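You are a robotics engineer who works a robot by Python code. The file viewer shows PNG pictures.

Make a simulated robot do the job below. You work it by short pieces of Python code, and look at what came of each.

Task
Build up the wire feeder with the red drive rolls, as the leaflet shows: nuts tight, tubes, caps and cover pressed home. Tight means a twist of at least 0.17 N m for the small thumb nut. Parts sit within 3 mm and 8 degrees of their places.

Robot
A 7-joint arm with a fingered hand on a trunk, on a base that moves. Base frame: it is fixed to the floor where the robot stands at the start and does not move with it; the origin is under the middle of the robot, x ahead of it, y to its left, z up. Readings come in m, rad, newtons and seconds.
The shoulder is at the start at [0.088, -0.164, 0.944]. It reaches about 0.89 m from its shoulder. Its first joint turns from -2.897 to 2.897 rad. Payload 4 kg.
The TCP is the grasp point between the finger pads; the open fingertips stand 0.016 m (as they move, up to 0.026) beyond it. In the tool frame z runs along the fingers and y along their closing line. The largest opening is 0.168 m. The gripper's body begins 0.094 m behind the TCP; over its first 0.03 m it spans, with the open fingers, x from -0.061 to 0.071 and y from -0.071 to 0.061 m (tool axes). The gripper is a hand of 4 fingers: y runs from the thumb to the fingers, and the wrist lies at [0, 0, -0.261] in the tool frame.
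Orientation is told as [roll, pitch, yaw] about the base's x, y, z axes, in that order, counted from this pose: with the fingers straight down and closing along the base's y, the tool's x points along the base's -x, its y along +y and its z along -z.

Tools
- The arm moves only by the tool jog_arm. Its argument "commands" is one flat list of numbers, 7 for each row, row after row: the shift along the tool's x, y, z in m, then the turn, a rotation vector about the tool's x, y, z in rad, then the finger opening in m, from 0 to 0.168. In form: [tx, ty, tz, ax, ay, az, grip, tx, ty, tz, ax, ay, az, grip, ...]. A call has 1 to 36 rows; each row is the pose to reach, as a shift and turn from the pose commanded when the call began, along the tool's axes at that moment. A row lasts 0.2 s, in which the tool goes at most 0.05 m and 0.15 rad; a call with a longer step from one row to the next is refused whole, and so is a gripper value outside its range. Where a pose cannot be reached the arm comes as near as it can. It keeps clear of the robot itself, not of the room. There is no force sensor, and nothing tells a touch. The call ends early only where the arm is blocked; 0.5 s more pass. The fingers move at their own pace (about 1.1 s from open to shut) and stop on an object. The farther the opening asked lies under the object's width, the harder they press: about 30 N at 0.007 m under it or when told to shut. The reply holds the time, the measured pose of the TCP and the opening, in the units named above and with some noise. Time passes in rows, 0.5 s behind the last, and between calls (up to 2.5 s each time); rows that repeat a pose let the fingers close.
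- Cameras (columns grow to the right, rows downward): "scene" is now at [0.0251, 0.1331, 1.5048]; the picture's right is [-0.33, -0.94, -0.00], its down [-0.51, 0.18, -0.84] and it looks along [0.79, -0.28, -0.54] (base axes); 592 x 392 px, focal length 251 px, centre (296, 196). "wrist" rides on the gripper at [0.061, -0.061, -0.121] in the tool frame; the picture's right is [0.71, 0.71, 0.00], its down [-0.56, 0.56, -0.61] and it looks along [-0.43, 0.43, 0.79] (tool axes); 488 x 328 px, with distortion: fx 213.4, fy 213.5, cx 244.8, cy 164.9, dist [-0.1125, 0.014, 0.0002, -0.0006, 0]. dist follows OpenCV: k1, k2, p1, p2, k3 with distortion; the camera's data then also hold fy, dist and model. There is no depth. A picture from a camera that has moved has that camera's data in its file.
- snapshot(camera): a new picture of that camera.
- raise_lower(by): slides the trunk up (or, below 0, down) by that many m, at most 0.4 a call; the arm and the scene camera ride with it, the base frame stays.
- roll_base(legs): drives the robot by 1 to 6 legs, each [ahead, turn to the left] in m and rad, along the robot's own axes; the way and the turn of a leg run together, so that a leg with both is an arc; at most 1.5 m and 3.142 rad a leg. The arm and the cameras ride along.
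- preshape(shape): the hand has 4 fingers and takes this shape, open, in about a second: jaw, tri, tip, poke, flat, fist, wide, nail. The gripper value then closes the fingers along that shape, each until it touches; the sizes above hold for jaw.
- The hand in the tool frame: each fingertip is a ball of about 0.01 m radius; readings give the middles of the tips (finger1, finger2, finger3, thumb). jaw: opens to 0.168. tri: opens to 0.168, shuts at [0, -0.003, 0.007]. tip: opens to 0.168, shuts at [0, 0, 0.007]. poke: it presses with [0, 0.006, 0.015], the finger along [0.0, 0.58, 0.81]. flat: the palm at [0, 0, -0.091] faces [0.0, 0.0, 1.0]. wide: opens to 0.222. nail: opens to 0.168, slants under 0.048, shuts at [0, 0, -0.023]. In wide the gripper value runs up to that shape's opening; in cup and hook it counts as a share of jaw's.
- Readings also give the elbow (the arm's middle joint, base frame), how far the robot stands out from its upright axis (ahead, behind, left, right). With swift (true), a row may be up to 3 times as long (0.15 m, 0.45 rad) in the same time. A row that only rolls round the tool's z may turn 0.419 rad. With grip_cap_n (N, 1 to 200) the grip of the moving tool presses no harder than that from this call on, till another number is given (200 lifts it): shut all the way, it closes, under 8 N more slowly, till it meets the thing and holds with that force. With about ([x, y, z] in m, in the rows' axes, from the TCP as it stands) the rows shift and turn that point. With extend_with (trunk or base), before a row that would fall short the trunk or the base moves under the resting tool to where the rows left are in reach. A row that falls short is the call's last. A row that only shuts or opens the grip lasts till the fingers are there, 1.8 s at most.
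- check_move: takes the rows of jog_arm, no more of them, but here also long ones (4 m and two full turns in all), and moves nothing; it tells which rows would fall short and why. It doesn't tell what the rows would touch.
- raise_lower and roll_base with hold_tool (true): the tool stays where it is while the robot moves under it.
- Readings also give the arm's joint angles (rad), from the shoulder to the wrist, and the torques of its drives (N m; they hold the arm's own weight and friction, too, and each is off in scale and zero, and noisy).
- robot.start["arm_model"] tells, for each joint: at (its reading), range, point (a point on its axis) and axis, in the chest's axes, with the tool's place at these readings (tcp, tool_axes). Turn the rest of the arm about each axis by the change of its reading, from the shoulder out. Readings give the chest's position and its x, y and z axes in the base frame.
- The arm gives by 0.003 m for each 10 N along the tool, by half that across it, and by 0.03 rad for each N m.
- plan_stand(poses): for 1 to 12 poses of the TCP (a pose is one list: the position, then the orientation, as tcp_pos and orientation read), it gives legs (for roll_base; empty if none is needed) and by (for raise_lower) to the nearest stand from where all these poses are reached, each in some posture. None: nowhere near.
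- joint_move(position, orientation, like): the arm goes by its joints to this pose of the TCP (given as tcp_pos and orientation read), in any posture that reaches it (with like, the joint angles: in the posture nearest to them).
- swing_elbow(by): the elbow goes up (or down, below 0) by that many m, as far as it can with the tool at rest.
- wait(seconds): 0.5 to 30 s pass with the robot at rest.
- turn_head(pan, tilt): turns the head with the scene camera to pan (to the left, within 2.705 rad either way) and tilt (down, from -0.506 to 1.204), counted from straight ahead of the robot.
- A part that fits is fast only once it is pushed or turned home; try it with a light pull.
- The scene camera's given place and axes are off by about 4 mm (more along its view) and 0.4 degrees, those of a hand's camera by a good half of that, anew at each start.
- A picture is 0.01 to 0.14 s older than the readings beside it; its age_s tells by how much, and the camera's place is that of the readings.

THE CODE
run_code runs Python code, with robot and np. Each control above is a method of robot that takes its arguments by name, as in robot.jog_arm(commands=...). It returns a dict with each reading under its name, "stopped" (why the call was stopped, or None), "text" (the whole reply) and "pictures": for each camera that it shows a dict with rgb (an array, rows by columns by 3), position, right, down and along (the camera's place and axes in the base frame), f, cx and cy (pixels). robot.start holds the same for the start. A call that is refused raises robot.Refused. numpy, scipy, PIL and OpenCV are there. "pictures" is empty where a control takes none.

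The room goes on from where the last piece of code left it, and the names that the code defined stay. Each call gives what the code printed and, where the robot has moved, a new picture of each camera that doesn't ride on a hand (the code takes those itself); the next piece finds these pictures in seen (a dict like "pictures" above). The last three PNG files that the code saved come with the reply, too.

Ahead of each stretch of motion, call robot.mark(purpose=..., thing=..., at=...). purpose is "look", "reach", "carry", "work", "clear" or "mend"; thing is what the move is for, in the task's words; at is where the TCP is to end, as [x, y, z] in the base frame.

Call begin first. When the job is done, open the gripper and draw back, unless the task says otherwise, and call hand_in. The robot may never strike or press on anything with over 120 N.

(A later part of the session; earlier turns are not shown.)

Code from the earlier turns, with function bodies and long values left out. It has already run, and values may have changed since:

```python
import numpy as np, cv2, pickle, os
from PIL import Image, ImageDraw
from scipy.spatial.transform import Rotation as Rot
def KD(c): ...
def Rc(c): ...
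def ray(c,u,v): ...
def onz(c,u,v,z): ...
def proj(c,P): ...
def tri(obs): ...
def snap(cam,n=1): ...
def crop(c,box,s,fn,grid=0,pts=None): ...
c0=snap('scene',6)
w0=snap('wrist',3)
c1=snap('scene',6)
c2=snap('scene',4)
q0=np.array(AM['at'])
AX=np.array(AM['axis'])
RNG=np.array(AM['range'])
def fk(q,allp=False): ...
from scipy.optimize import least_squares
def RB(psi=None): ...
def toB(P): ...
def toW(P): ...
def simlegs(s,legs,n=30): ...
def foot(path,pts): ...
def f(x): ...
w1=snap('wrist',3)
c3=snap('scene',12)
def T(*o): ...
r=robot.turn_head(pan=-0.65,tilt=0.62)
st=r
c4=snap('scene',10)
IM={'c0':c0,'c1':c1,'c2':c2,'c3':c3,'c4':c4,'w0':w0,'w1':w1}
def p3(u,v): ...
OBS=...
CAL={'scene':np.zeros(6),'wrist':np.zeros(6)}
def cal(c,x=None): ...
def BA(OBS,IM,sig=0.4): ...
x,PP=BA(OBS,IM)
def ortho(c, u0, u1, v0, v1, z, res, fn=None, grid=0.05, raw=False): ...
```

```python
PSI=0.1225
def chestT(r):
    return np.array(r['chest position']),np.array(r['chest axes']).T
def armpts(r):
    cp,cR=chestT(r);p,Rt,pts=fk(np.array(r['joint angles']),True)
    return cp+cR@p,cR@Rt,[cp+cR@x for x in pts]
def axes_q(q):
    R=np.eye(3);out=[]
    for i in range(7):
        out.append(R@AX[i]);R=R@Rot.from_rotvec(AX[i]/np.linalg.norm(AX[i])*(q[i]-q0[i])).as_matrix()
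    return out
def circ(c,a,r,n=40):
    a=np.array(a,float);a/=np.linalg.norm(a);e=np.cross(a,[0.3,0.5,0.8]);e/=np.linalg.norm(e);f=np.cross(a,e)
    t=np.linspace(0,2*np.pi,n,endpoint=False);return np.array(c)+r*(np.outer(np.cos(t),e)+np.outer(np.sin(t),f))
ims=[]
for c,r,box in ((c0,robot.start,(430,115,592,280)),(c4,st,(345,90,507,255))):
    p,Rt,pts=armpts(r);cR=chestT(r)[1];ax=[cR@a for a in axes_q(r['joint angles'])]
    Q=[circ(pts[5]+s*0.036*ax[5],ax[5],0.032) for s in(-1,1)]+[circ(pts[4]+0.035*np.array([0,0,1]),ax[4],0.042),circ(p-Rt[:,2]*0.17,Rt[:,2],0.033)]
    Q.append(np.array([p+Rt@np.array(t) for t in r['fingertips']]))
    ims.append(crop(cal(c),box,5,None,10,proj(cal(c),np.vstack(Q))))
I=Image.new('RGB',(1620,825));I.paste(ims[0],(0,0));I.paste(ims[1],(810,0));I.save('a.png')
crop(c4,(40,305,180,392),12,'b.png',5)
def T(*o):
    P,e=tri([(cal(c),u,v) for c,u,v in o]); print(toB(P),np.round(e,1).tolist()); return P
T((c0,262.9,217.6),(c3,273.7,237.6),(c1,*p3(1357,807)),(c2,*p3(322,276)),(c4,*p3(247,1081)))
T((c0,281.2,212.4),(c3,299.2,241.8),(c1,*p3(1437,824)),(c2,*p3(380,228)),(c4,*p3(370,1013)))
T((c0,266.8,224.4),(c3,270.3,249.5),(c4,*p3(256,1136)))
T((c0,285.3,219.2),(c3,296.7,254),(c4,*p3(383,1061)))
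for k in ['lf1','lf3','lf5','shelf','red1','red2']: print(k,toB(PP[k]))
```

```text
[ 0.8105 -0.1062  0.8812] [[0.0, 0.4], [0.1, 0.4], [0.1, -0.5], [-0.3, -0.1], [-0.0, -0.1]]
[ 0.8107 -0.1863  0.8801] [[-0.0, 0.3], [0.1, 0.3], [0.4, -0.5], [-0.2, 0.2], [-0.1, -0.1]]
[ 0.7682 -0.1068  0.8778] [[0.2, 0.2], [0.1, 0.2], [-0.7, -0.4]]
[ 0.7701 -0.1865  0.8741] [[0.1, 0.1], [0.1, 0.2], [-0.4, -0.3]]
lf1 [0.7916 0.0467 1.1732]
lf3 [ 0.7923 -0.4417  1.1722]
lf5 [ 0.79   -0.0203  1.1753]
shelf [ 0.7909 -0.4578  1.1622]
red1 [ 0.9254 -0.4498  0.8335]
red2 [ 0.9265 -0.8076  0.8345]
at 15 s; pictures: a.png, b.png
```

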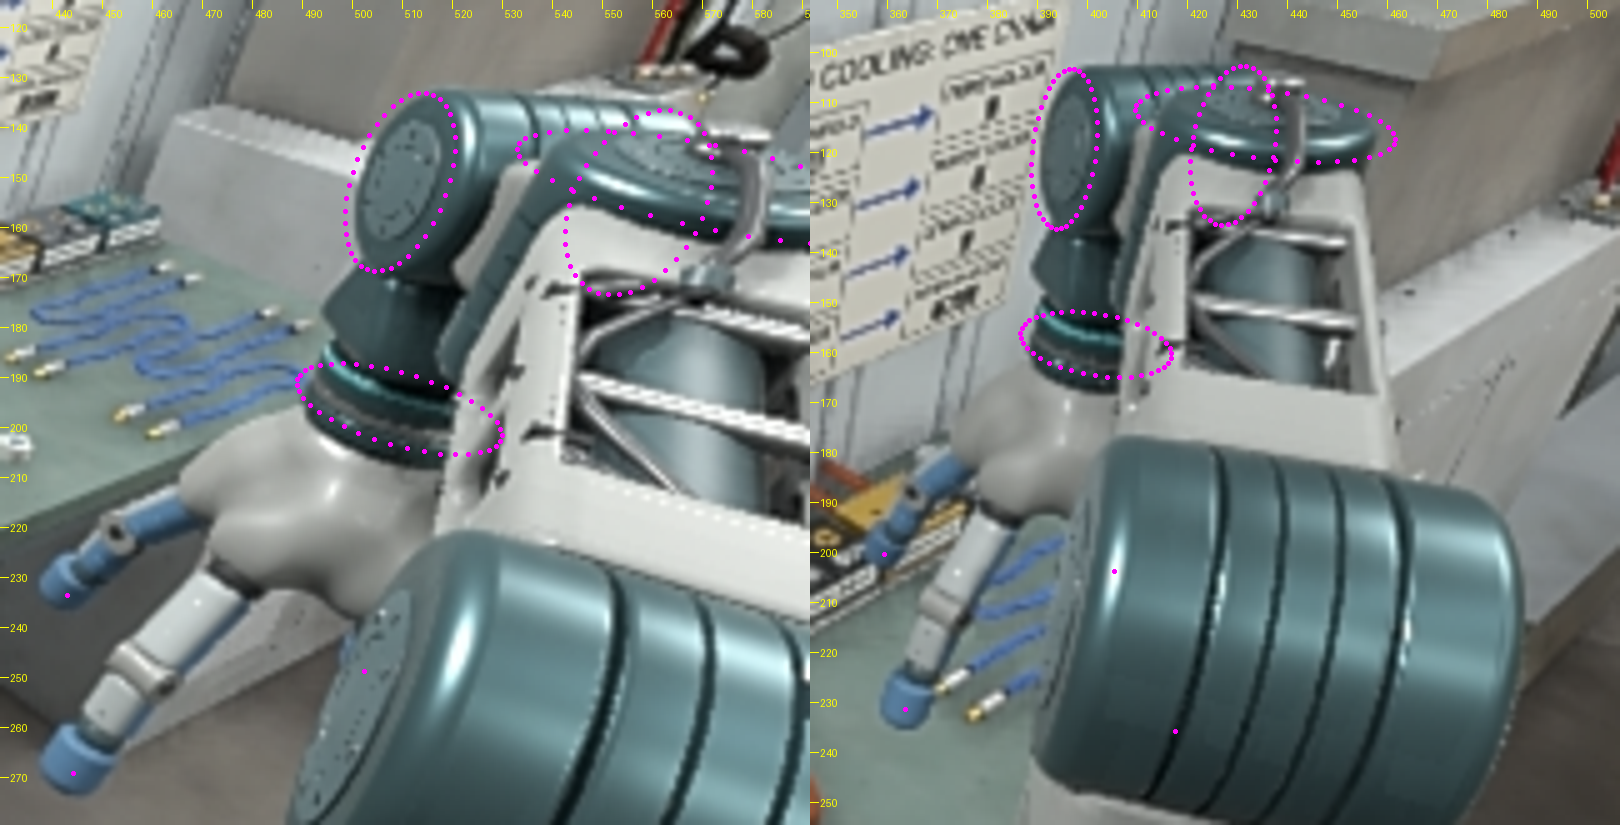

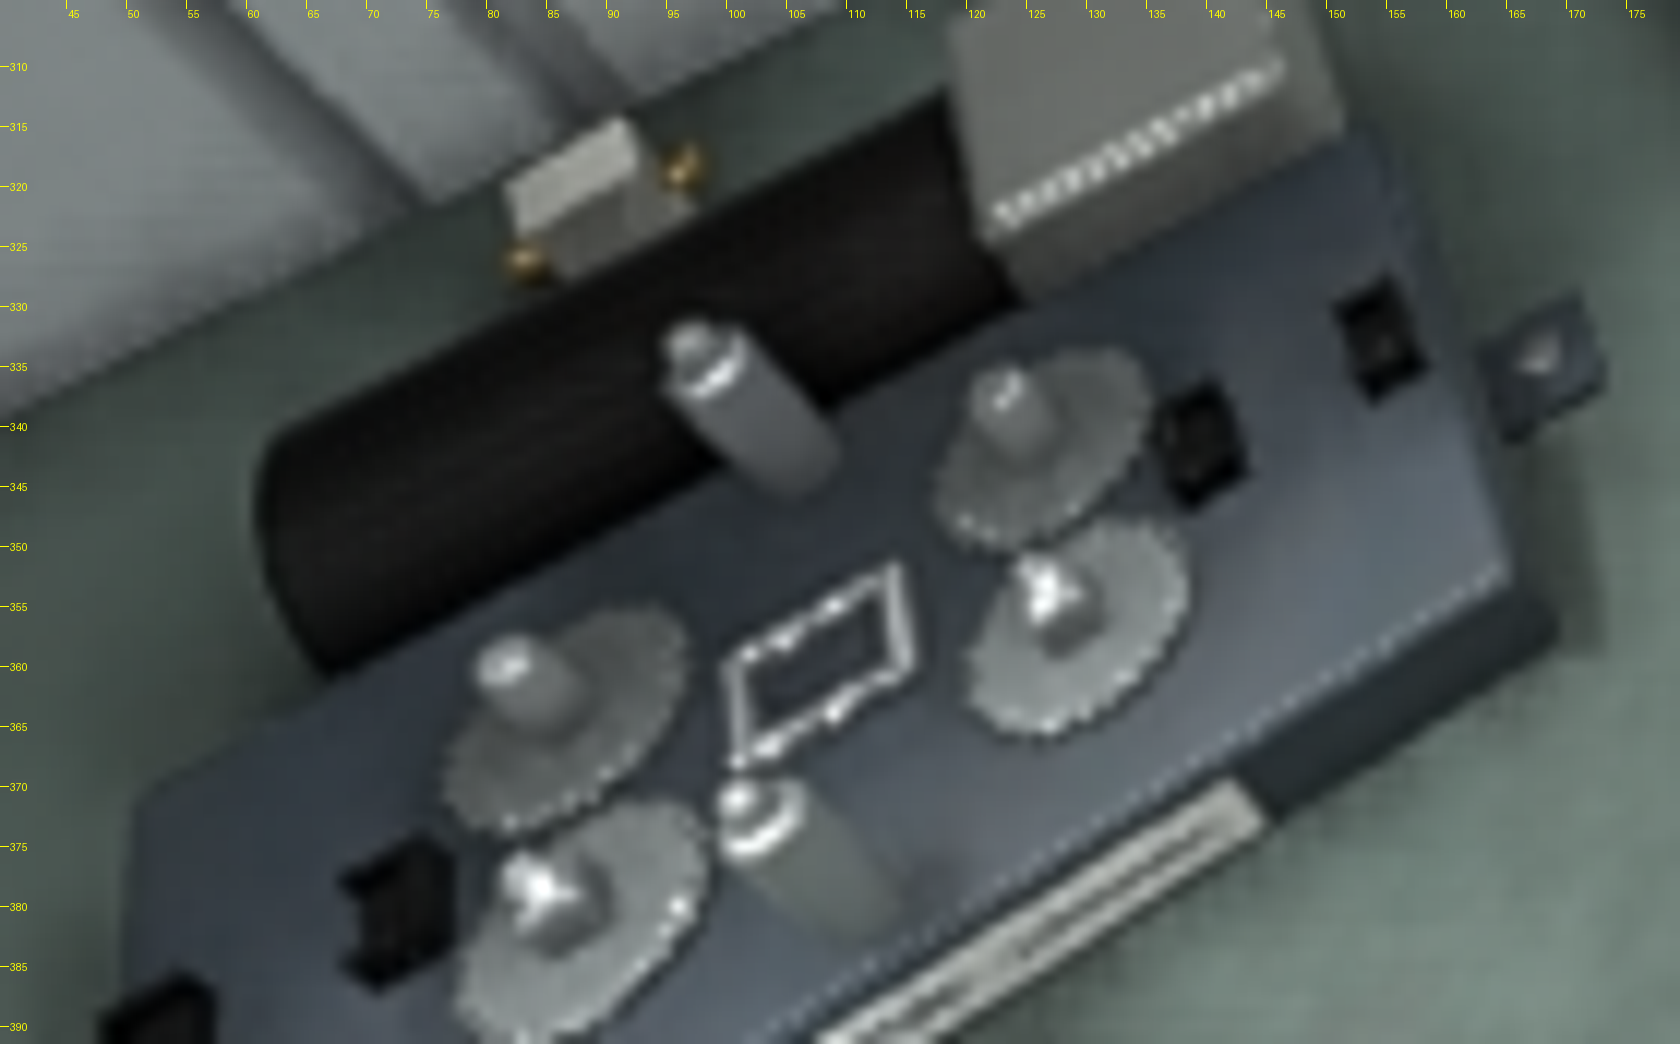

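```python
from scipy.spatial.transform import Slerp
from scipy.ndimage import uniform_filter1d
D=np.deg2rad
R0=np.diag([-1.,1,-1])
def Rori(o): return Rot.from_euler('xyz',o).as_matrix()@R0
def oriR(R): return Rot.from_matrix(R@R0.T).as_euler('xyz')
def Rh(yaw,tilt=0,tdir=0):
    # yaw, tilt, tdir in deg, bench frame; fingers point toward direction tdir (0 = wall)
    a=np.array([np.sin(D(tdir)),-np.cos(D(tdir)),0])
    return RB()@Rot.from_rotvec(a*D(tilt)).as_matrix()@Rot.from_euler('z',D(yaw)).as_matrix()@R0
S={'p':np.array(st['tcp_pos']),'R':Rori(st['orientation']),'g':0.168,'r':st}
def W(p,R,g): return (toW(p),R,g)
def plan(wps,v=0.18,w=0.55,blend=0.25,start=None,nmin=2):
    wps=[start or (S['p'],S['R'],S['g'])]+list(wps)
    L=[max(np.linalg.norm(b[0]-a[0])/v,Rot.from_matrix(a[1].T@b[1]).magnitude()/w,abs(a[2]-b[2])/0.14,1e-4) for a,b in zip(wps,wps[1:])]
    T_=np.r_[0,np.cumsum(L)];dt=0.01;pad=int(blend/dt)+1
    t=np.clip(np.arange(-2*pad,int(T_[-1]/dt)+2*pad+2)*dt,0,T_[-1])
    P=np.stack([np.interp(t,T_,[x[0][i] for x in wps]) for i in range(3)]+[np.interp(t,T_,[x[2] for x in wps])],1)
    Q=Slerp(T_,Rot.from_matrix(np.array([x[1] for x in wps])))(t).as_quat()
    for i in range(1,len(Q)):
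        if Q[i]@Q[i-1]<0:Q[i]*=-1
    X=np.hstack([P,Q])
    for k in range(2): X=uniform_filter1d(X,pad,axis=0,mode='nearest')
    X=X[pad:-pad]; n=max(nmin,int(np.ceil(len(X)*dt/0.2)))
    idx=np.linspace(0,len(X)-1,n+1).round().astype(int)[1:]
    out=[(X[i,:3],Rot.from_quat(X[i,4:]).as_matrix(),X[i,3]) for i in idx]
    out[-1]=wps[-1]; return out
def rows(path):
    o=[]
    for p,R,g in path: o+=list(S['R'].T@(p-S['p']))+list(Rot.from_matrix(S['R'].T@R).as_rotvec())+[float(np.clip(g,0,0.168))]
    return [float(x) for x in o]
LOG=[]
def show(r):
    p=np.array(r['tcp_pos']);R=Rori(r['orientation'])
    print('t',r['clock'],'tcpB',toB(p),'err',toB(p-S['p'])*1000,'rot',toB(Rot.from_matrix(R@S['R'].T).as_rotvec())*1000,'w',r['width'],'stop',r['stopped'])
    print('  q',r['joint angles'],'tau',r['joint torques'],'chest z',r['chest position'][2])
    print('  tips',r['fingertips'])
def run(path,quiet=False,**kw):
    for i in range(0,len(path),36):
        seg=path[i:i+36]
        r=robot.jog_arm(commands=rows(seg),**kw)
        S.update(p=seg[-1][0],R=seg[-1][1],g=seg[-1][2],r=r);LOG.append((S['p'],S['R'],S['g'],{k:v for k,v in r.items() if k!='pictures'}))
        if r['stopped'] or 'short' in r['text']:
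            print(r['text']);break
    if not quiet: show(r)
    return r
def go(wps,v=0.18,w=0.55,blend=0.25,**kw): return run(plan(wps,v,w,blend),**kw)
def jac(q):
    p,R,pts=fk(q,True);ax=axes_q(q)
    return p,R,np.array([np.r_[np.cross(a,p-x),a] for a,x in zip(ax,pts)]).T
def ik(q,p,R,cp,cR,it=30,q1=None):
    q=np.array(q,float);pt=cR.T@(p-cp);Rt=cR.T@R
    if q1 is not None:q[0]=q1
    for i in range(it):
        a,b,J=jac(q);e=np.r_[pt-a,Rot.from_matrix(Rt@b.T).as_rotvec()]
        if q1 is not None:J[:,0]=0
        if np.linalg.norm(e)<1e-5:break
        dq=J.T@np.linalg.solve(J@J.T+1e-5*np.eye(6),e);dq*=min(1,0.3/np.abs(dq).max())
        q=np.clip(q+dq,RNG[:,0],RNG[:,1])
    return q,np.linalg.norm(e)
def cyl(c,a,r,h,n=24,m=5): return np.vstack([circ(np.array(c)+s*np.array(a),a,r,n) for s in np.linspace(-h,h,m)])
def body(q,cp,cR):
    p,R,pts=fk(q,True);ax=[cR@a for a in axes_q(q)];p=cp+cR@p;R=cR@R;pts=[cp+cR@x for x in pts]
    fa=np.cross(ax[3],ax[4]);fa*=np.sign(fa@(pts[4]-pts[3]))
    ua=pts[3]-pts[2]
    return {'j6':cyl(pts[5],ax[5],0.032,0.036,48),'j5':cyl(pts[4],ax[4],0.038,0.037),'cable':(pts[4]-ax[4]*0.048)[None]-np.outer(np.linspace(0,0.06,4),fa),
     'fore':cyl(pts[4]-fa*0.1,fa,0.04,0.08,16,17),'elbow':cyl(pts[3],ax[3],0.058,0.062),'upper':cyl(pts[2]+ua/2,ua/np.linalg.norm(ua),0.05,0.09),
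     'j3':cyl(pts[2],ax[2],0.062,0.062),'j2':cyl(pts[1]-np.array([0,0,0.03]),[0,0,1],0.06,0.05),
     'neck':cyl(p-R[:,2]*0.19,R[:,2],0.033,0.045,32,10),
     'palm':np.vstack([cyl(p+R@np.array([x,y,-0.11]),R[:,2],0.015,0.025,12,3) for x,y in((.043,0),(-.043,0),(0,.043),(0,-.043))]),
     'cam':cyl(p+R@np.array([0.061,-0.061,-0.13]),R[:,2],0.018,0.015,12,3)}
def dbox(P,lo,hi):
    d=np.maximum(np.array(lo)-P,P-np.array(hi));return np.linalg.norm(np.maximum(d,0),axis=1)+np.minimum(d.max(1),0)
def dleaf(P):
    n=np.array([-0.262,0,0.148]);n/=np.linalg.norm(n)
    return np.max([(P-np.array([0.788,0,1.172]))@n,1.16-P[:,2],P[:,2]-1.44,-0.445-P[:,1],0.788-P[:,0]],0)
OBST={'shelf':lambda P:dbox(P,[0.785,-0.462,1.149],[1.1,1.1,1.167]),'leaf':dleaf,'wall':lambda P:0.98-P[:,0],
      'column':lambda P:dbox(P,[0.92,-0.735,0],[1.1,-0.64,3]),'bench':lambda P:dbox(P,[0.54,-2,0.78],[1.1,1.1,0.83]),
      'torch':lambda P:dbox(P,[0.745,0.045,0.8],[0.795,0.095,0.925]),'seamarm':lambda P:dbox(P,[0.87,0.10,0.8],[0.93,0.37,0.965])}
def clear(q,cp,cR):
    B={k:toB(v) for k,v in body(q,cp,cR).items()}
    return {o:min((float(f(P).min()),k) for k,P in B.items()) for o,f in OBST.items()}
def sim(path,q=None,cp=None,cR=None,verbose=True):
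    if cp is None: cp,cR=chestT(S['r'])
    q=np.array(S['r']['joint angles'] if q is None else q);worst={};em=0
    for i,(p,R,g) in enumerate(path):
        q,e=ik(q,p,R,cp,cR);em=max(em,e)
        for o,(d,k) in clear(q,cp,cR).items():
            if o not in worst or d<worst[o][0]:worst[o]=(round(d,4),k,i)
    if verbose: print('n',len(path),'q',q,'e',round(em,4),{o:x for o,x in worst.items() if x[0]<0.05})
    return q
cs=[robot.snapshot(camera='wrist')['pictures']['wrist'] for i in range(4)]
for c in cs: print(c['position'],c['right'])
R=Rh(-45,9);pg=np.array([0.9265,-0.8076,0.84])
pa=plan([W(pg+[-0.04,0,0.075],R,0.06)])
sim(pa);sim(pa+plan([W(pg,R,0.06)],start=pa[-1]))
r=robot.check_move(commands=rows(pa));print(r)
```

```text
[ 0.6418 -0.8409  1.1832] [-0.7899  0.6132  0.    ]
[ 0.6418 -0.8409  1.1832] [-0.7899  0.6132  0.    ]
[ 0.6418 -0.8409  1.1832] [-0.7899  0.6132  0.    ]
[ 0.6418 -0.8409  1.1832] [-0.7899  0.6132  0.    ]
n 12 q [ 1.293  -0.8211  0.6126  1.2395 -0.1712  1.1436 -1.0923] e 0.0 {'column': (0.0305, 'palm', 11)}
n 18 q [ 1.2207 -0.7748  0.8129  1.1642 -0.128   1.0186 -1.1135] e 0.0 {'wall': (0.0224, 'palm', 17), 'column': (0.0276, 'palm', 14)}
{'stopped': None, 'text': 'every row is in reach\nfingertips at the last pose, as now bent (base frame): [[0.907, -0.636, 0.899], [1.035, -0.62, 0.919], [1.052, -0.75, 0.919], [0.923, -0.766, 0.899]]', 'every row is in reach': '', 'fingertips at the last pose, as now bent (base frame)': [[0.907, -0.636, 0.899], [1.035, -0.62, 0.919], [1.052, -0.75, 0.919], [0.923, -0.766, 0.899]], 'pictures': {}}
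at 15 s; pictures: scene
```

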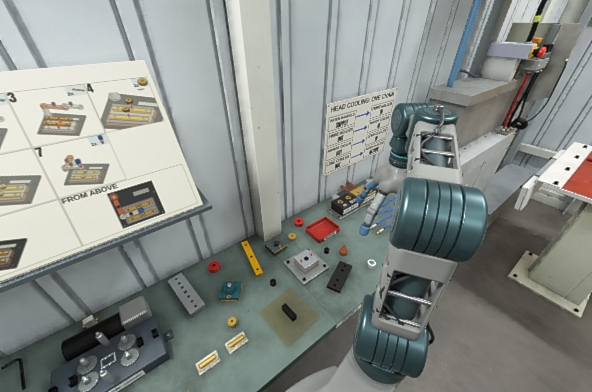

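```python
def gripearly(pa,g0,g1,frac=0.55):
    n=len(pa);return [(p,R,g0+(g1-g0)*min(1,(i+1)/(frac*n))) for i,(p,R,g) in enumerate(pa)]
def mark(purpose,thing,pB): robot.mark(purpose=purpose,thing=thing,at=[float(x) for x in toW(pB)])
pg=np.array([0.9265,-0.8076,0.84])
pa=gripearly(plan([W(pg+[-0.03,-0.003,0.06],Rh(-45,9),0.06)]),0.168,0.06)
sim(pa)
mark('reach','red drive roll',pg)
r=run(pa)
WS={}
def wshot(name,n=6,box=(0,0,488,328),s=3,fn='w.png'):
    c=snap('wrist',n);c['r']=S['r'];c['cmd']=(S['p'],S['R'],S['g']);WS[name]=c
    if fn:crop(c,box,s,fn,20 if s<=4 else 10)
    return c
w=wshot('r2a')
print(r['text'])
c5=snap('scene',6);crop(c5,(240,100,420,280),7,'a.png',10);
```

```text
n 13 q [ 1.343  -0.8869  0.7012  1.1449 -0.1677  1.1488 -1.0794] e 0.0 {'column': (0.0309, 'palm', 12)}
t 17.8 tcpB [ 0.8951 -0.8093  0.9021] err [-1.3889  1.2579  2.1   ] rot [3.0587 2.3726 3.1431] w 0.0593 stop None
  q [0.932, -0.358, 0.52, 1.442, -0.171, 1.045, -1.204] tau [-0.53, -0.33, -9.87, -8.32, -0.06, -0.28, -0.04] chest z 1.0234
  tips [[0.0398, 0.0003, 0.0064], [0.0003, 0.0389, 0.007], [-0.0384, -0.0003, 0.0069], [0.0004, -0.0401, 0.0069]]
clock: 17.8
tcp_pos: [0.9873, -0.6939, 0.9021]
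orientation: [0.112, -0.107, -0.666]
width: 0.0593
shape: jaw
fingertips: [[0.0398, 0.0003, 0.0064], [0.0003, 0.0389, 0.007], [-0.0384, -0.0003, 0.0069], [0.0004, -0.0401, 0.0069]]
joint angles: [0.932, -0.358, 0.52, 1.442, -0.171, 1.045, -1.204]
joint torques: [-0.53, -0.33, -9.87, -8.32, -0.06, -0.28, -0.04]
elbow: [0.6935, -0.5917, 1.2348]
joints allow a turn about the tool's z of: [4.363, -1.92]
trunk travel left (down, up): [-0.508, 0.082]
robot x, y, heading: [0.3694, -0.4063, 0.129]
stands out: [0.635, 0.255, 0.267, 0.428]
chest position: [0.3721, -0.4082, 1.0234]
chest axes: [[0.992, 0.126, 0.0], [-0.126, 0.992, 0.0001], [0.0001, -0.0001, 1.0]]
head pan, tilt: [-0.651, 0.62]
at 18 s; pictures: scene, w.png, a.png
```

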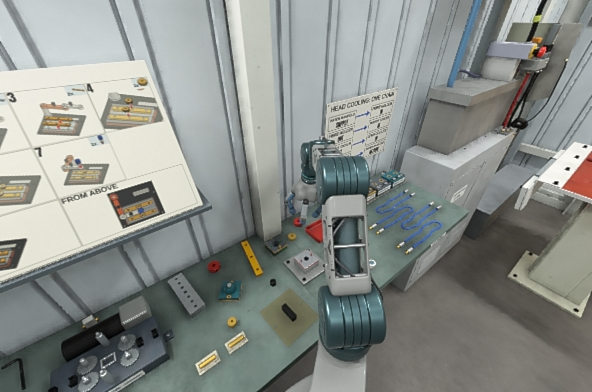

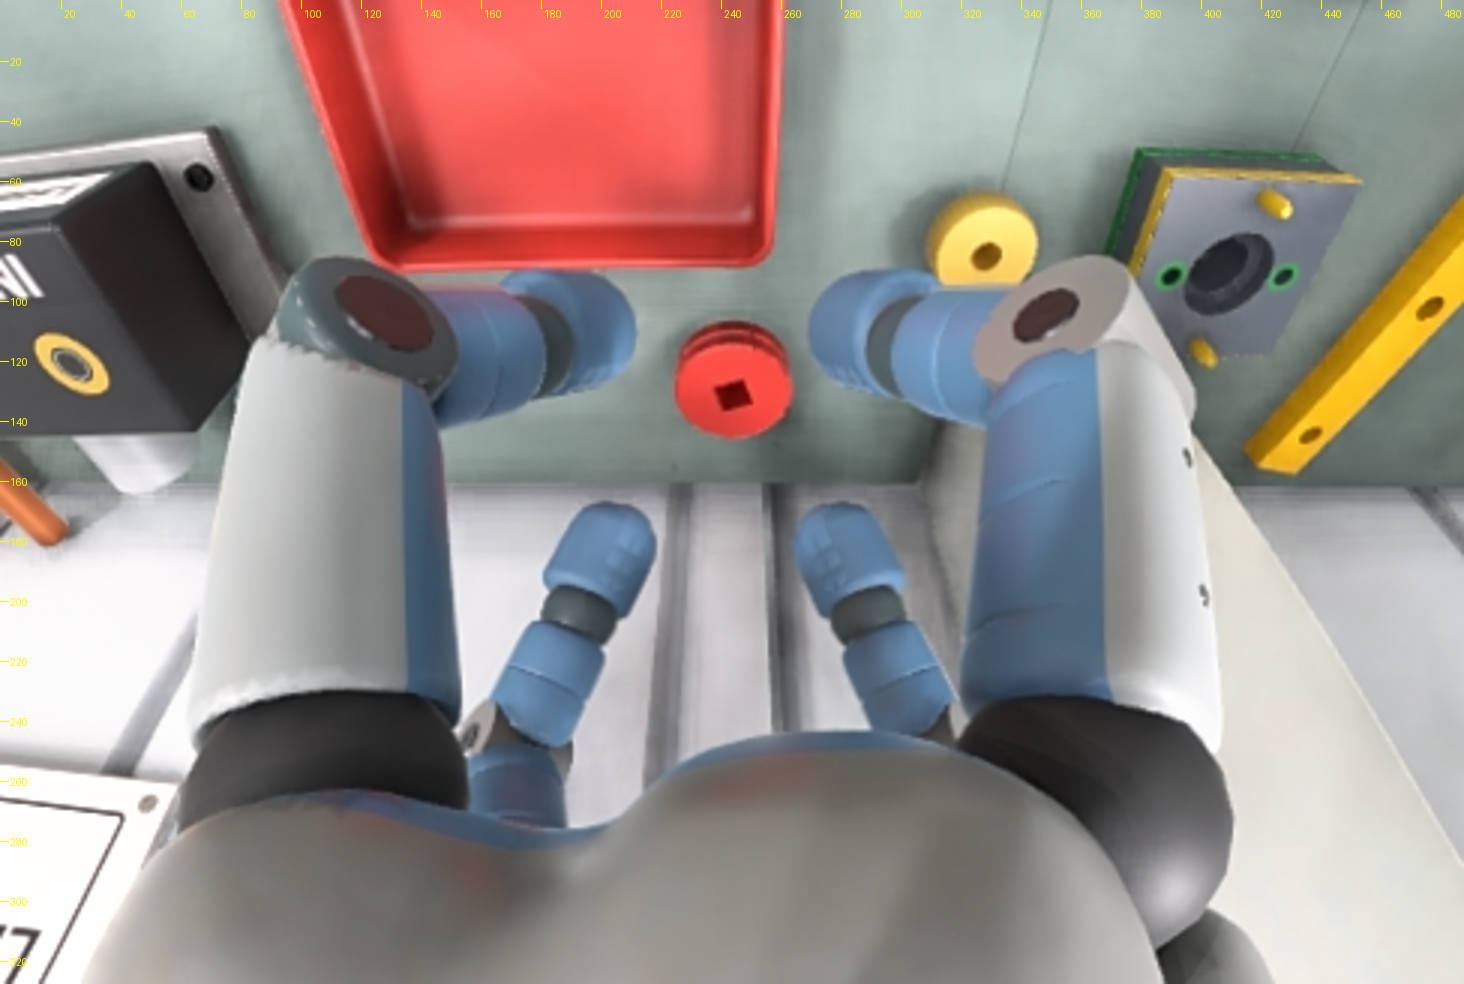

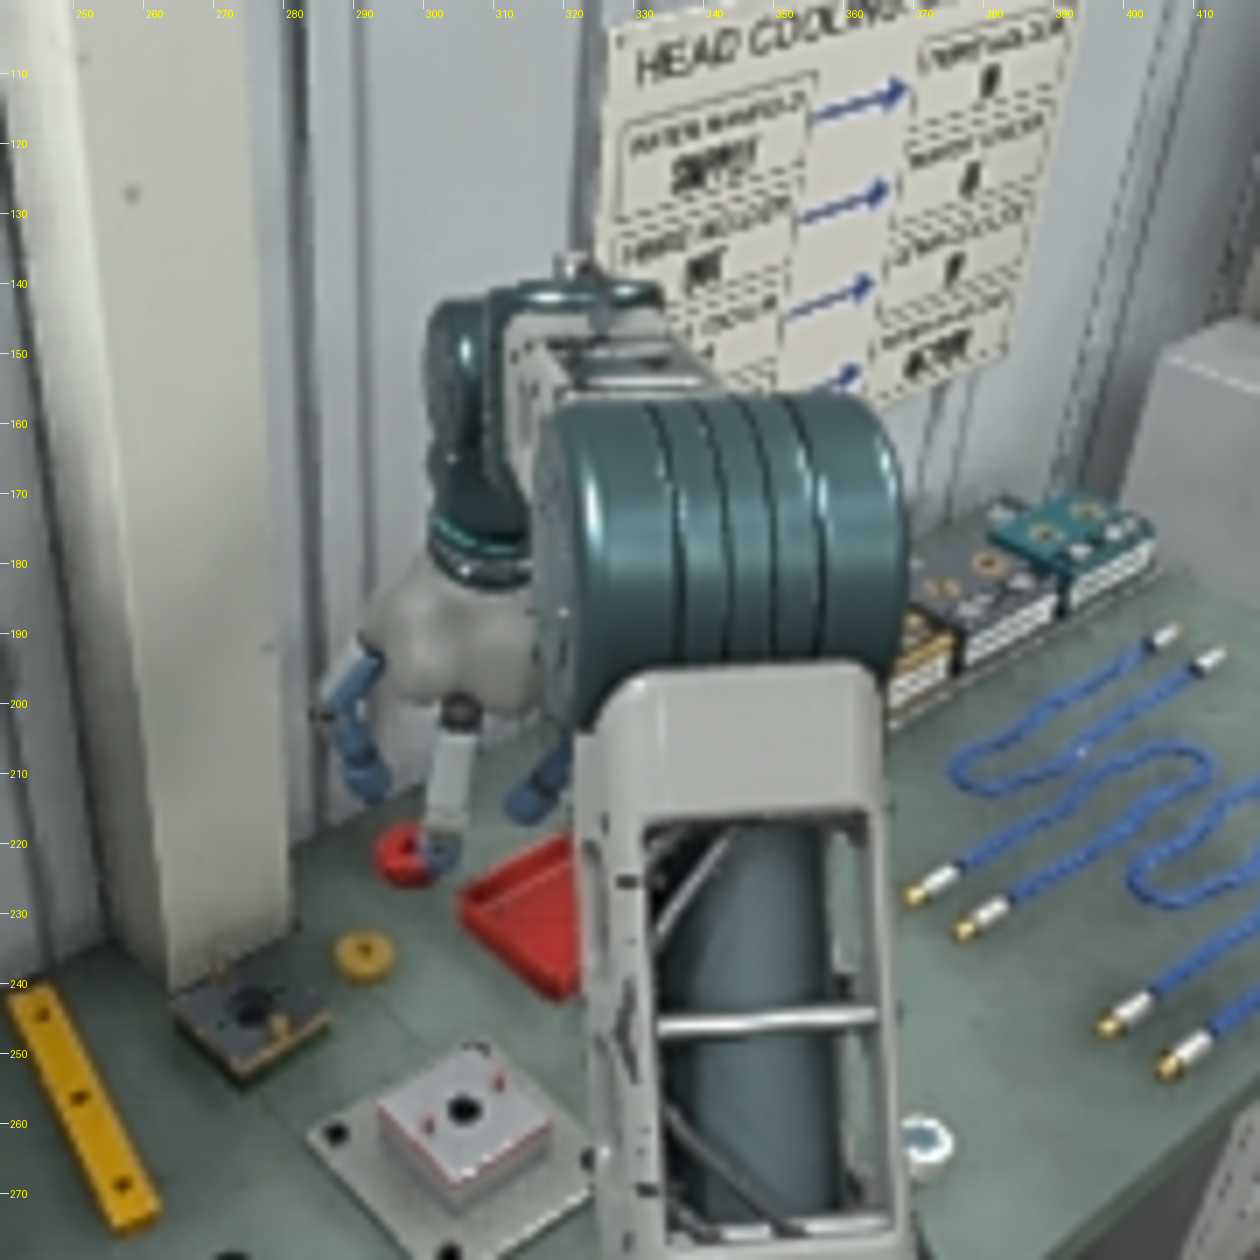

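```python
def toolcam(c):
    d=dict(c);Rt=np.array([[0.7071,0.7071,0],[-0.558,0.558,-0.6144],[-0.4344,0.4344,0.7891]]).T
    d['position']=np.array([0.0607,-0.0607,-0.1212]);d['right'],d['down'],d['along']=Rt.T;return d
for c,r in((w0,robot.start),(w,w['r'])):
    R=Rori(r['orientation']);print(R.T@(c['position']-r['tcp_pos']),(R.T@Rc(c)).T)
tc=cal(toolcam(w))
def onplane(c,u,v,ax,val):
    d=ray(c,u,v);return c['position']+d*(val-c['position'][ax])/d[ax]
print('knuckle f1',onplane(tc,*p3(1046,315),1,-0.010),'open',onplane(tc,*p3(1125,284),1,-0.010))
print('thumb',onplane(tc,*p3(384,312),0,0.012),'open',onplane(tc,*p3(301,283),0,0.012))
print('f3',onplane(tc,*p3(470,738),1,-0.010))
tips=np.array(w['r']['fingertips'])
Q=np.vstack([circ(t,t-tc['position'],0.01,30) for t in tips])
crop(w,(150,70,340,230),8,'w.png',10,proj(tc,np.vstack([Q,tips])))
ortho(w,0.86,1.0,-0.87,-0.72,0.834,0.00012,'a.png',0.01);
```

```text
[ 0.0603 -0.0606 -0.1212] [[ 0.7074  0.7068 -0.0001]
 [-0.5577  0.5582 -0.6144]
 [-0.4342  0.4346  0.7891]]
[ 0.0598 -0.0608 -0.1188] [[ 0.7087  0.7055  0.0014]
 [-0.5557  0.5595 -0.6149]
 [-0.4346  0.4351  0.7886]]
knuckle f1 [ 0.0695 -0.01   -0.0467] open [ 0.078  -0.01   -0.0516]
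thumb [ 0.012  -0.0686 -0.0477] open [ 0.012  -0.077  -0.0529]
f3 [-0.0687 -0.01   -0.046 ]
at 18 s; pictures: w.png, a.png
```

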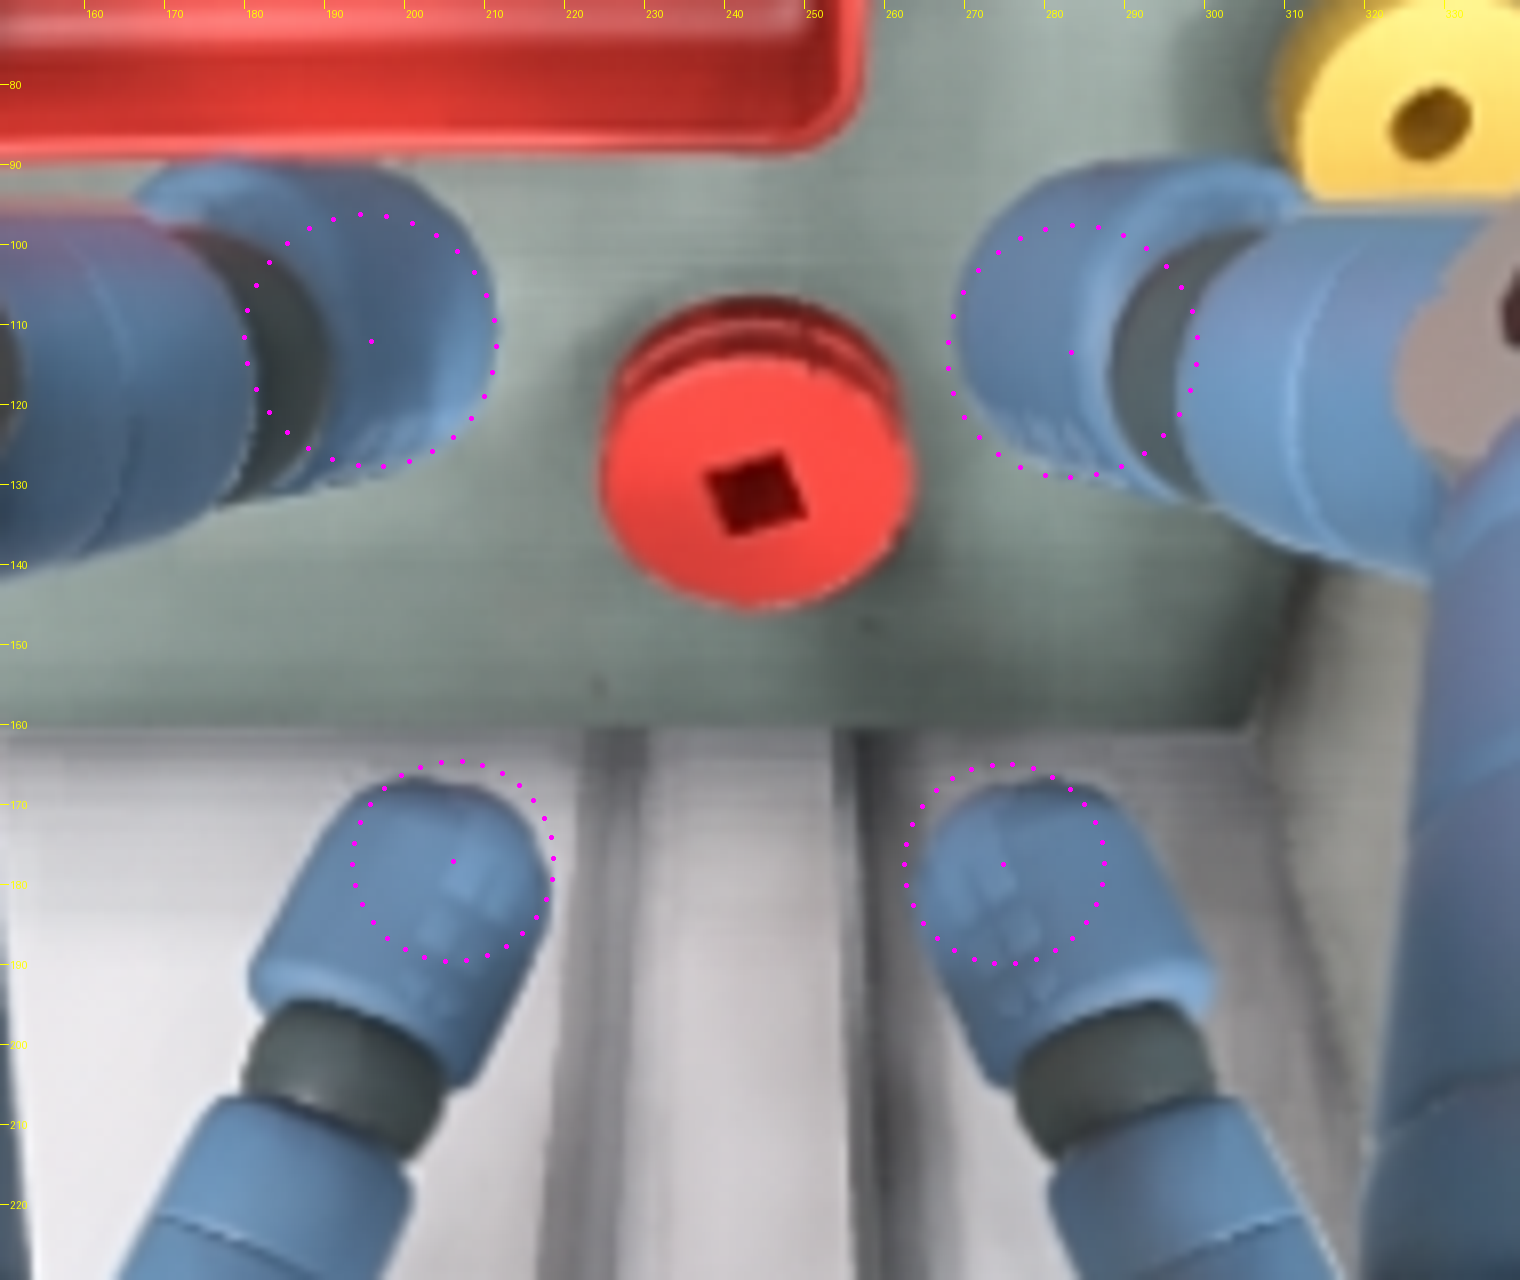

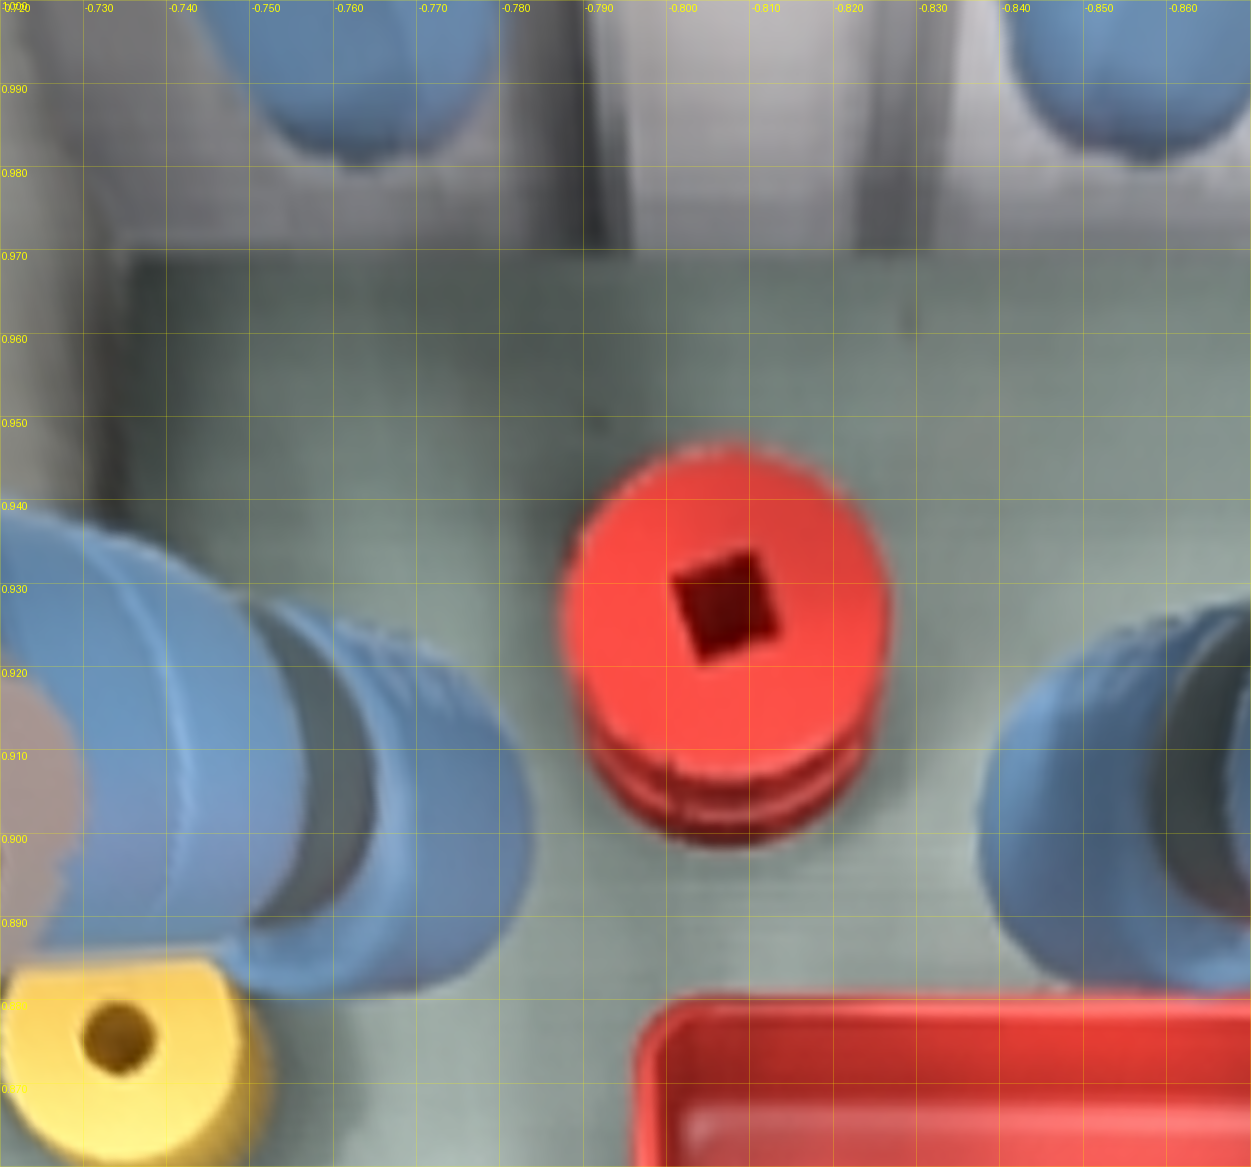

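```python
Rtc=np.array([[0.70711,0.70711,0],[-0.55797,0.55797,-0.61428],[-0.43436,0.43436,0.78909]]).T
ptc=np.array([0.0605,-0.0605,-0.1212])
def tcp_from_cam(c):
    U,_,Vt=np.linalg.svd(Rc(c));R=U@Vt@Rtc.T;return np.array(c['position'])-R@ptc,R
def toolcam(c):
    d=dict(c);d['position']=ptc.copy();d['right'],d['down'],d['along']=Rtc.T;return d
def state():
    c=robot.snapshot(camera='wrist')['pictures']['wrist'];p,R=tcp_from_cam(c)
    print('settled',toB(p),'err mm',toB(p-S['p'])*1000,'rot mrad',toB(Rot.from_matrix(R@S['R'].T).as_rotvec())*1000);return p,R
for i in range(3): state()
print(tcp_from_cam(w1)[0],st['tcp_pos'],tcp_from_cam(w0)[0],robot.start['tcp_pos'])
w=wshot('r2a',fn=None);IM['r2a']=w
def sub(c,uv,rad=4,dark=True,ch=None):
    g=c['rgb'].astype(float);g=g.mean(2) if ch is None else g[...,ch]
    u,v=uv
    for k in range(4):
        Y,X=np.mgrid[int(v)-rad-2:int(v)+rad+3,int(u)-rad-2:int(u)+rad+3];G=g[Y,X];rr=np.hypot(X-u,Y-v);m=rr<=rad
        bg=np.median(G[(rr>rad-0.7)&(rr<=rad+0.7)]);A=(bg-G) if dark else (G-bg)
        A=np.clip(A,0,None)*m;A=np.clip(A/A.max(),0.25,0.75)-0.25;u,v=(A*X).sum()/A.sum(),(A*Y).sum()/A.sum()
    return (u,v)
OBS['red2']['r2a']=sub(w,p3(733,395),10,ch=0);OBS['nutC']['r2a']=sub(w,p3(987,256),8);OBS['ybar']['r2a']=sub(w,p3(1431,308),7)
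print(OBS['red2'],OBS['nutC'],OBS['ybar'])
x,PP=BA(OBS,IM);CAL['scene']=x[:6];CAL['wrist']=x[6:]
for k in ['red2','red1','nutC','blue','shelf']: print(k,toB(PP[k]))
c6=snap('scene',30)
ims=[ortho(c,0.895,0.955,-0.48,-0.42,0.834,0.00012,None,0) for c in (c3,c4,c6)]+[ortho(c,0.895,0.955,-0.837,-0.777,0.834,0.00012,None,0) for c in (c3,c4,w1)]
I=Image.new('RGB',(1500,1000))
for i,m in enumerate(ims): I.paste(m,(i%3*500,i//3*500))
I.save('a.png')
```

```text
settled [ 0.8959 -0.81    0.8998] err mm [-0.6217  0.5545 -0.1786] rot mrad [1.3209 1.5053 5.1943]
settled [ 0.8959 -0.81    0.8998] err mm [-0.6217  0.5545 -0.1786] rot mrad [1.3209 1.5053 5.1943]
settled [ 0.8959 -0.81    0.8998] err mm [-0.6217  0.5545 -0.1786] rot mrad [1.3209 1.5053 5.1943]
[ 0.6942 -0.7733  1.062 ] [0.6949, -0.7723, 1.0624] [ 0.274  -0.4021  1.0632] [0.2739, -0.4021, 1.0632]
{'c0': (376, 177), 'c3': (500.5, 252.83333333333334), 'c4': (298.5, 220.83333333333334), 'w1': (156.16666666666666, 191.5), 'r2a': (np.float64(243.85657199942912), np.float64(131.44184387041528))} {'c0': (372, 184), 'c3': (481.5, 262.5), 'c4': (291.5, 235.16666666666666), 'w1': (193.16666666666666, 196.16666666666666), 'w0': (20.5, 203), 'r2a': (np.float64(328.4033860875966), np.float64(85.0778064041222))} {'c0': (344.8, 191.8), 'c3': (421.5, 252.5), 'c4': (250.83333333333334, 256.1666666666667), 'w1': (241.5, 227.5), 'c2': (191.83333333333334, 20.166666666666668), 'r2a': (np.float64(476.34754589733984), np.float64(102.31712251779693))}
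rms px 0.312138975009572 
 [-0.0029  0.0032  0.008   0.0004  0.0009 -0.0025 -0.0031  0.0005 -0.0017  0.0037  0.0003  0.001 ] 
 [0.001  0.0009 0.0007 0.0011 0.0012 0.0009 0.0027 0.0023 0.0016 0.0013 0.0014 0.0017]
red2 [ 0.9269 -0.807   0.8353]
red1 [ 0.9256 -0.4494  0.8338]
nutC [ 0.8753 -0.7351  0.8359]
blue [ 0.6087 -0.1678  0.8327]
shelf [ 0.7912 -0.4575  1.1624]
at 18 s; pictures: a.png
```

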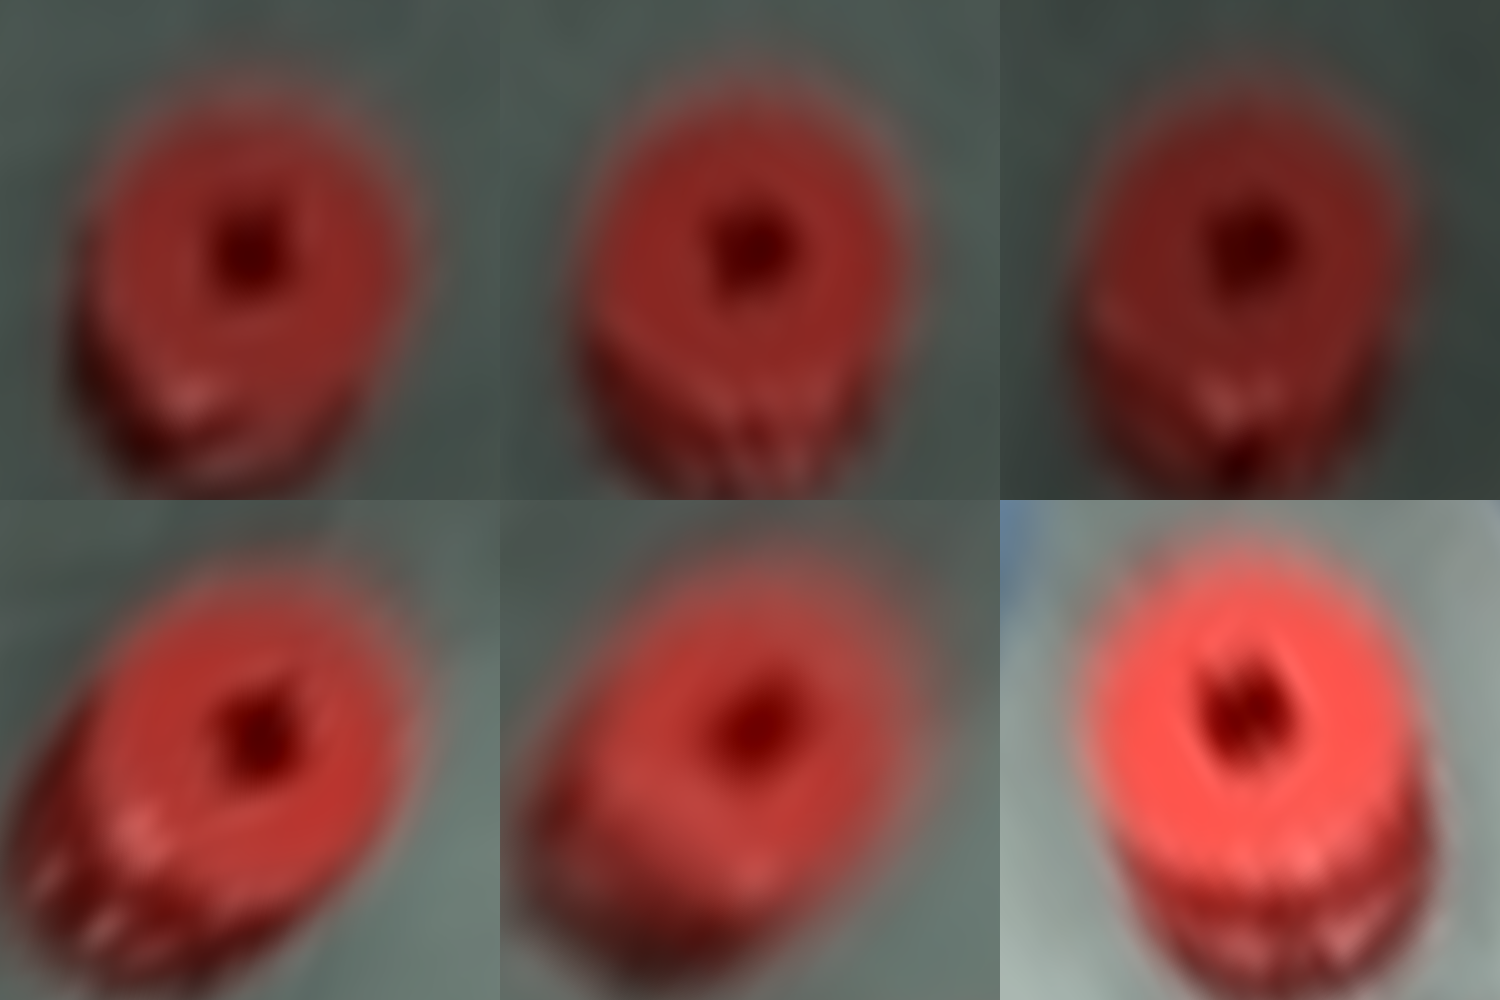

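```python
print(S['r']['pictures'].keys())
# vertical rib edges: intersect the vertical planes from two views
def vline(obs):
    A=[];b=[]
    for c,u,v in obs:
        c=cal(c);d=toB(ray(c,u,v));p=toB(c['position']);n=np.array([-d[1],d[0]]);n/=np.linalg.norm(n);A.append(n);b.append(n@p[:2])
    x=np.linalg.lstsq(np.array(A),np.array(b),rcond=None)[0];return x,np.array(A)@x-b
def wallview(c,u,v0,v1,z0,z1,res):
    c=cal(c);zs=np.arange(z1,z0,-res);vs=np.arange(v1,v0,-res);Z,V=np.meshgrid(zs,vs,indexing='ij')
    uv=proj(c,toW(np.stack([np.full(Z.size,u),V.ravel(),Z.ravel()],1)))
    im=cv2.remap(c['rgb'],uv[:,0].reshape(Z.shape).astype(np.float32),uv[:,1].reshape(Z.shape).astype(np.float32),cv2.INTER_CUBIC)
    I=Image.fromarray(im);d=ImageDraw.Draw(I)
    for v in np.arange(np.ceil(v0/.05)*.05,v1,.05): X=(v1-v)/res;d.line([X,0,X,12],fill=(255,255,0));d.text((X+2,2),'%.2f'%v,fill=(255,0,0))
    return I
I=Image.new('RGB',(1700,5*200))
for i,c in enumerate((c1,c0,c3,c4,w)): I.paste(wallview(c,0.985,-0.9,-0.05,0.81,0.91,0.0005),(0,200*i))
I.save('a.png')
T((c0,269.3,207),(c3,288.2,227.6),(c4,97.5,333.3),(c1,*p3(1399,779)),(c2,*p3(318,221)))
T((c0,278.6,219.3),(c3,280.9,253),(c4,100.8,371))
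for nm,uv in {'seatFL':(270.8,253.6),'seatFR':(296.6,258),'seatRL':(274.5,242.7),'seatRR':(299.2,246.7),'sock':(285,249.7)}.items(): print(nm,toB(onz(cal(c3),*uv,0.853)))
T((c3,270.8,253.6),(c0,266.7,228),(c4,88,381.5));T((c3,296.6,258),(c0,285.6,222),(c4,129.2,356.8))
T((c3,317.5,274),(c0,304.3,224),(c4,165,352.3))
```

```text
dict_keys([])
[ 0.8377 -0.1465  0.9066] [[0.2, -0.3], [0.2, 0.4], [-0.6, -0.4], [0.0, 0.6], [-0.5, 0.1]]
[ 0.7413 -0.1461  0.9087] [[0.1, 0.1], [-0.2, 0.1], [-0.1, -0.5]]
seatFL [ 0.7721 -0.1048  0.853 ]
seatFR [ 0.7717 -0.1852  0.853 ]
seatRL [ 0.8144 -0.1051  0.853 ]
seatRR [ 0.8142 -0.1851  0.853 ]
sock [ 0.7945 -0.1441  0.853 ]
[ 0.7689 -0.1056  0.8592] [[-0.2, -0.3], [0.3, 0.3], [-0.2, -0.3]]
[ 0.7664 -0.186   0.8622] [[-0.1, -0.3], [0.2, 0.2], [-0.2, -0.1]]
[ 0.7319 -0.2534  0.8521] [[-0.1, -0.3], [0.2, 0.2], [-0.0, -0.1]]
at 18 s; pictures: a.png
```

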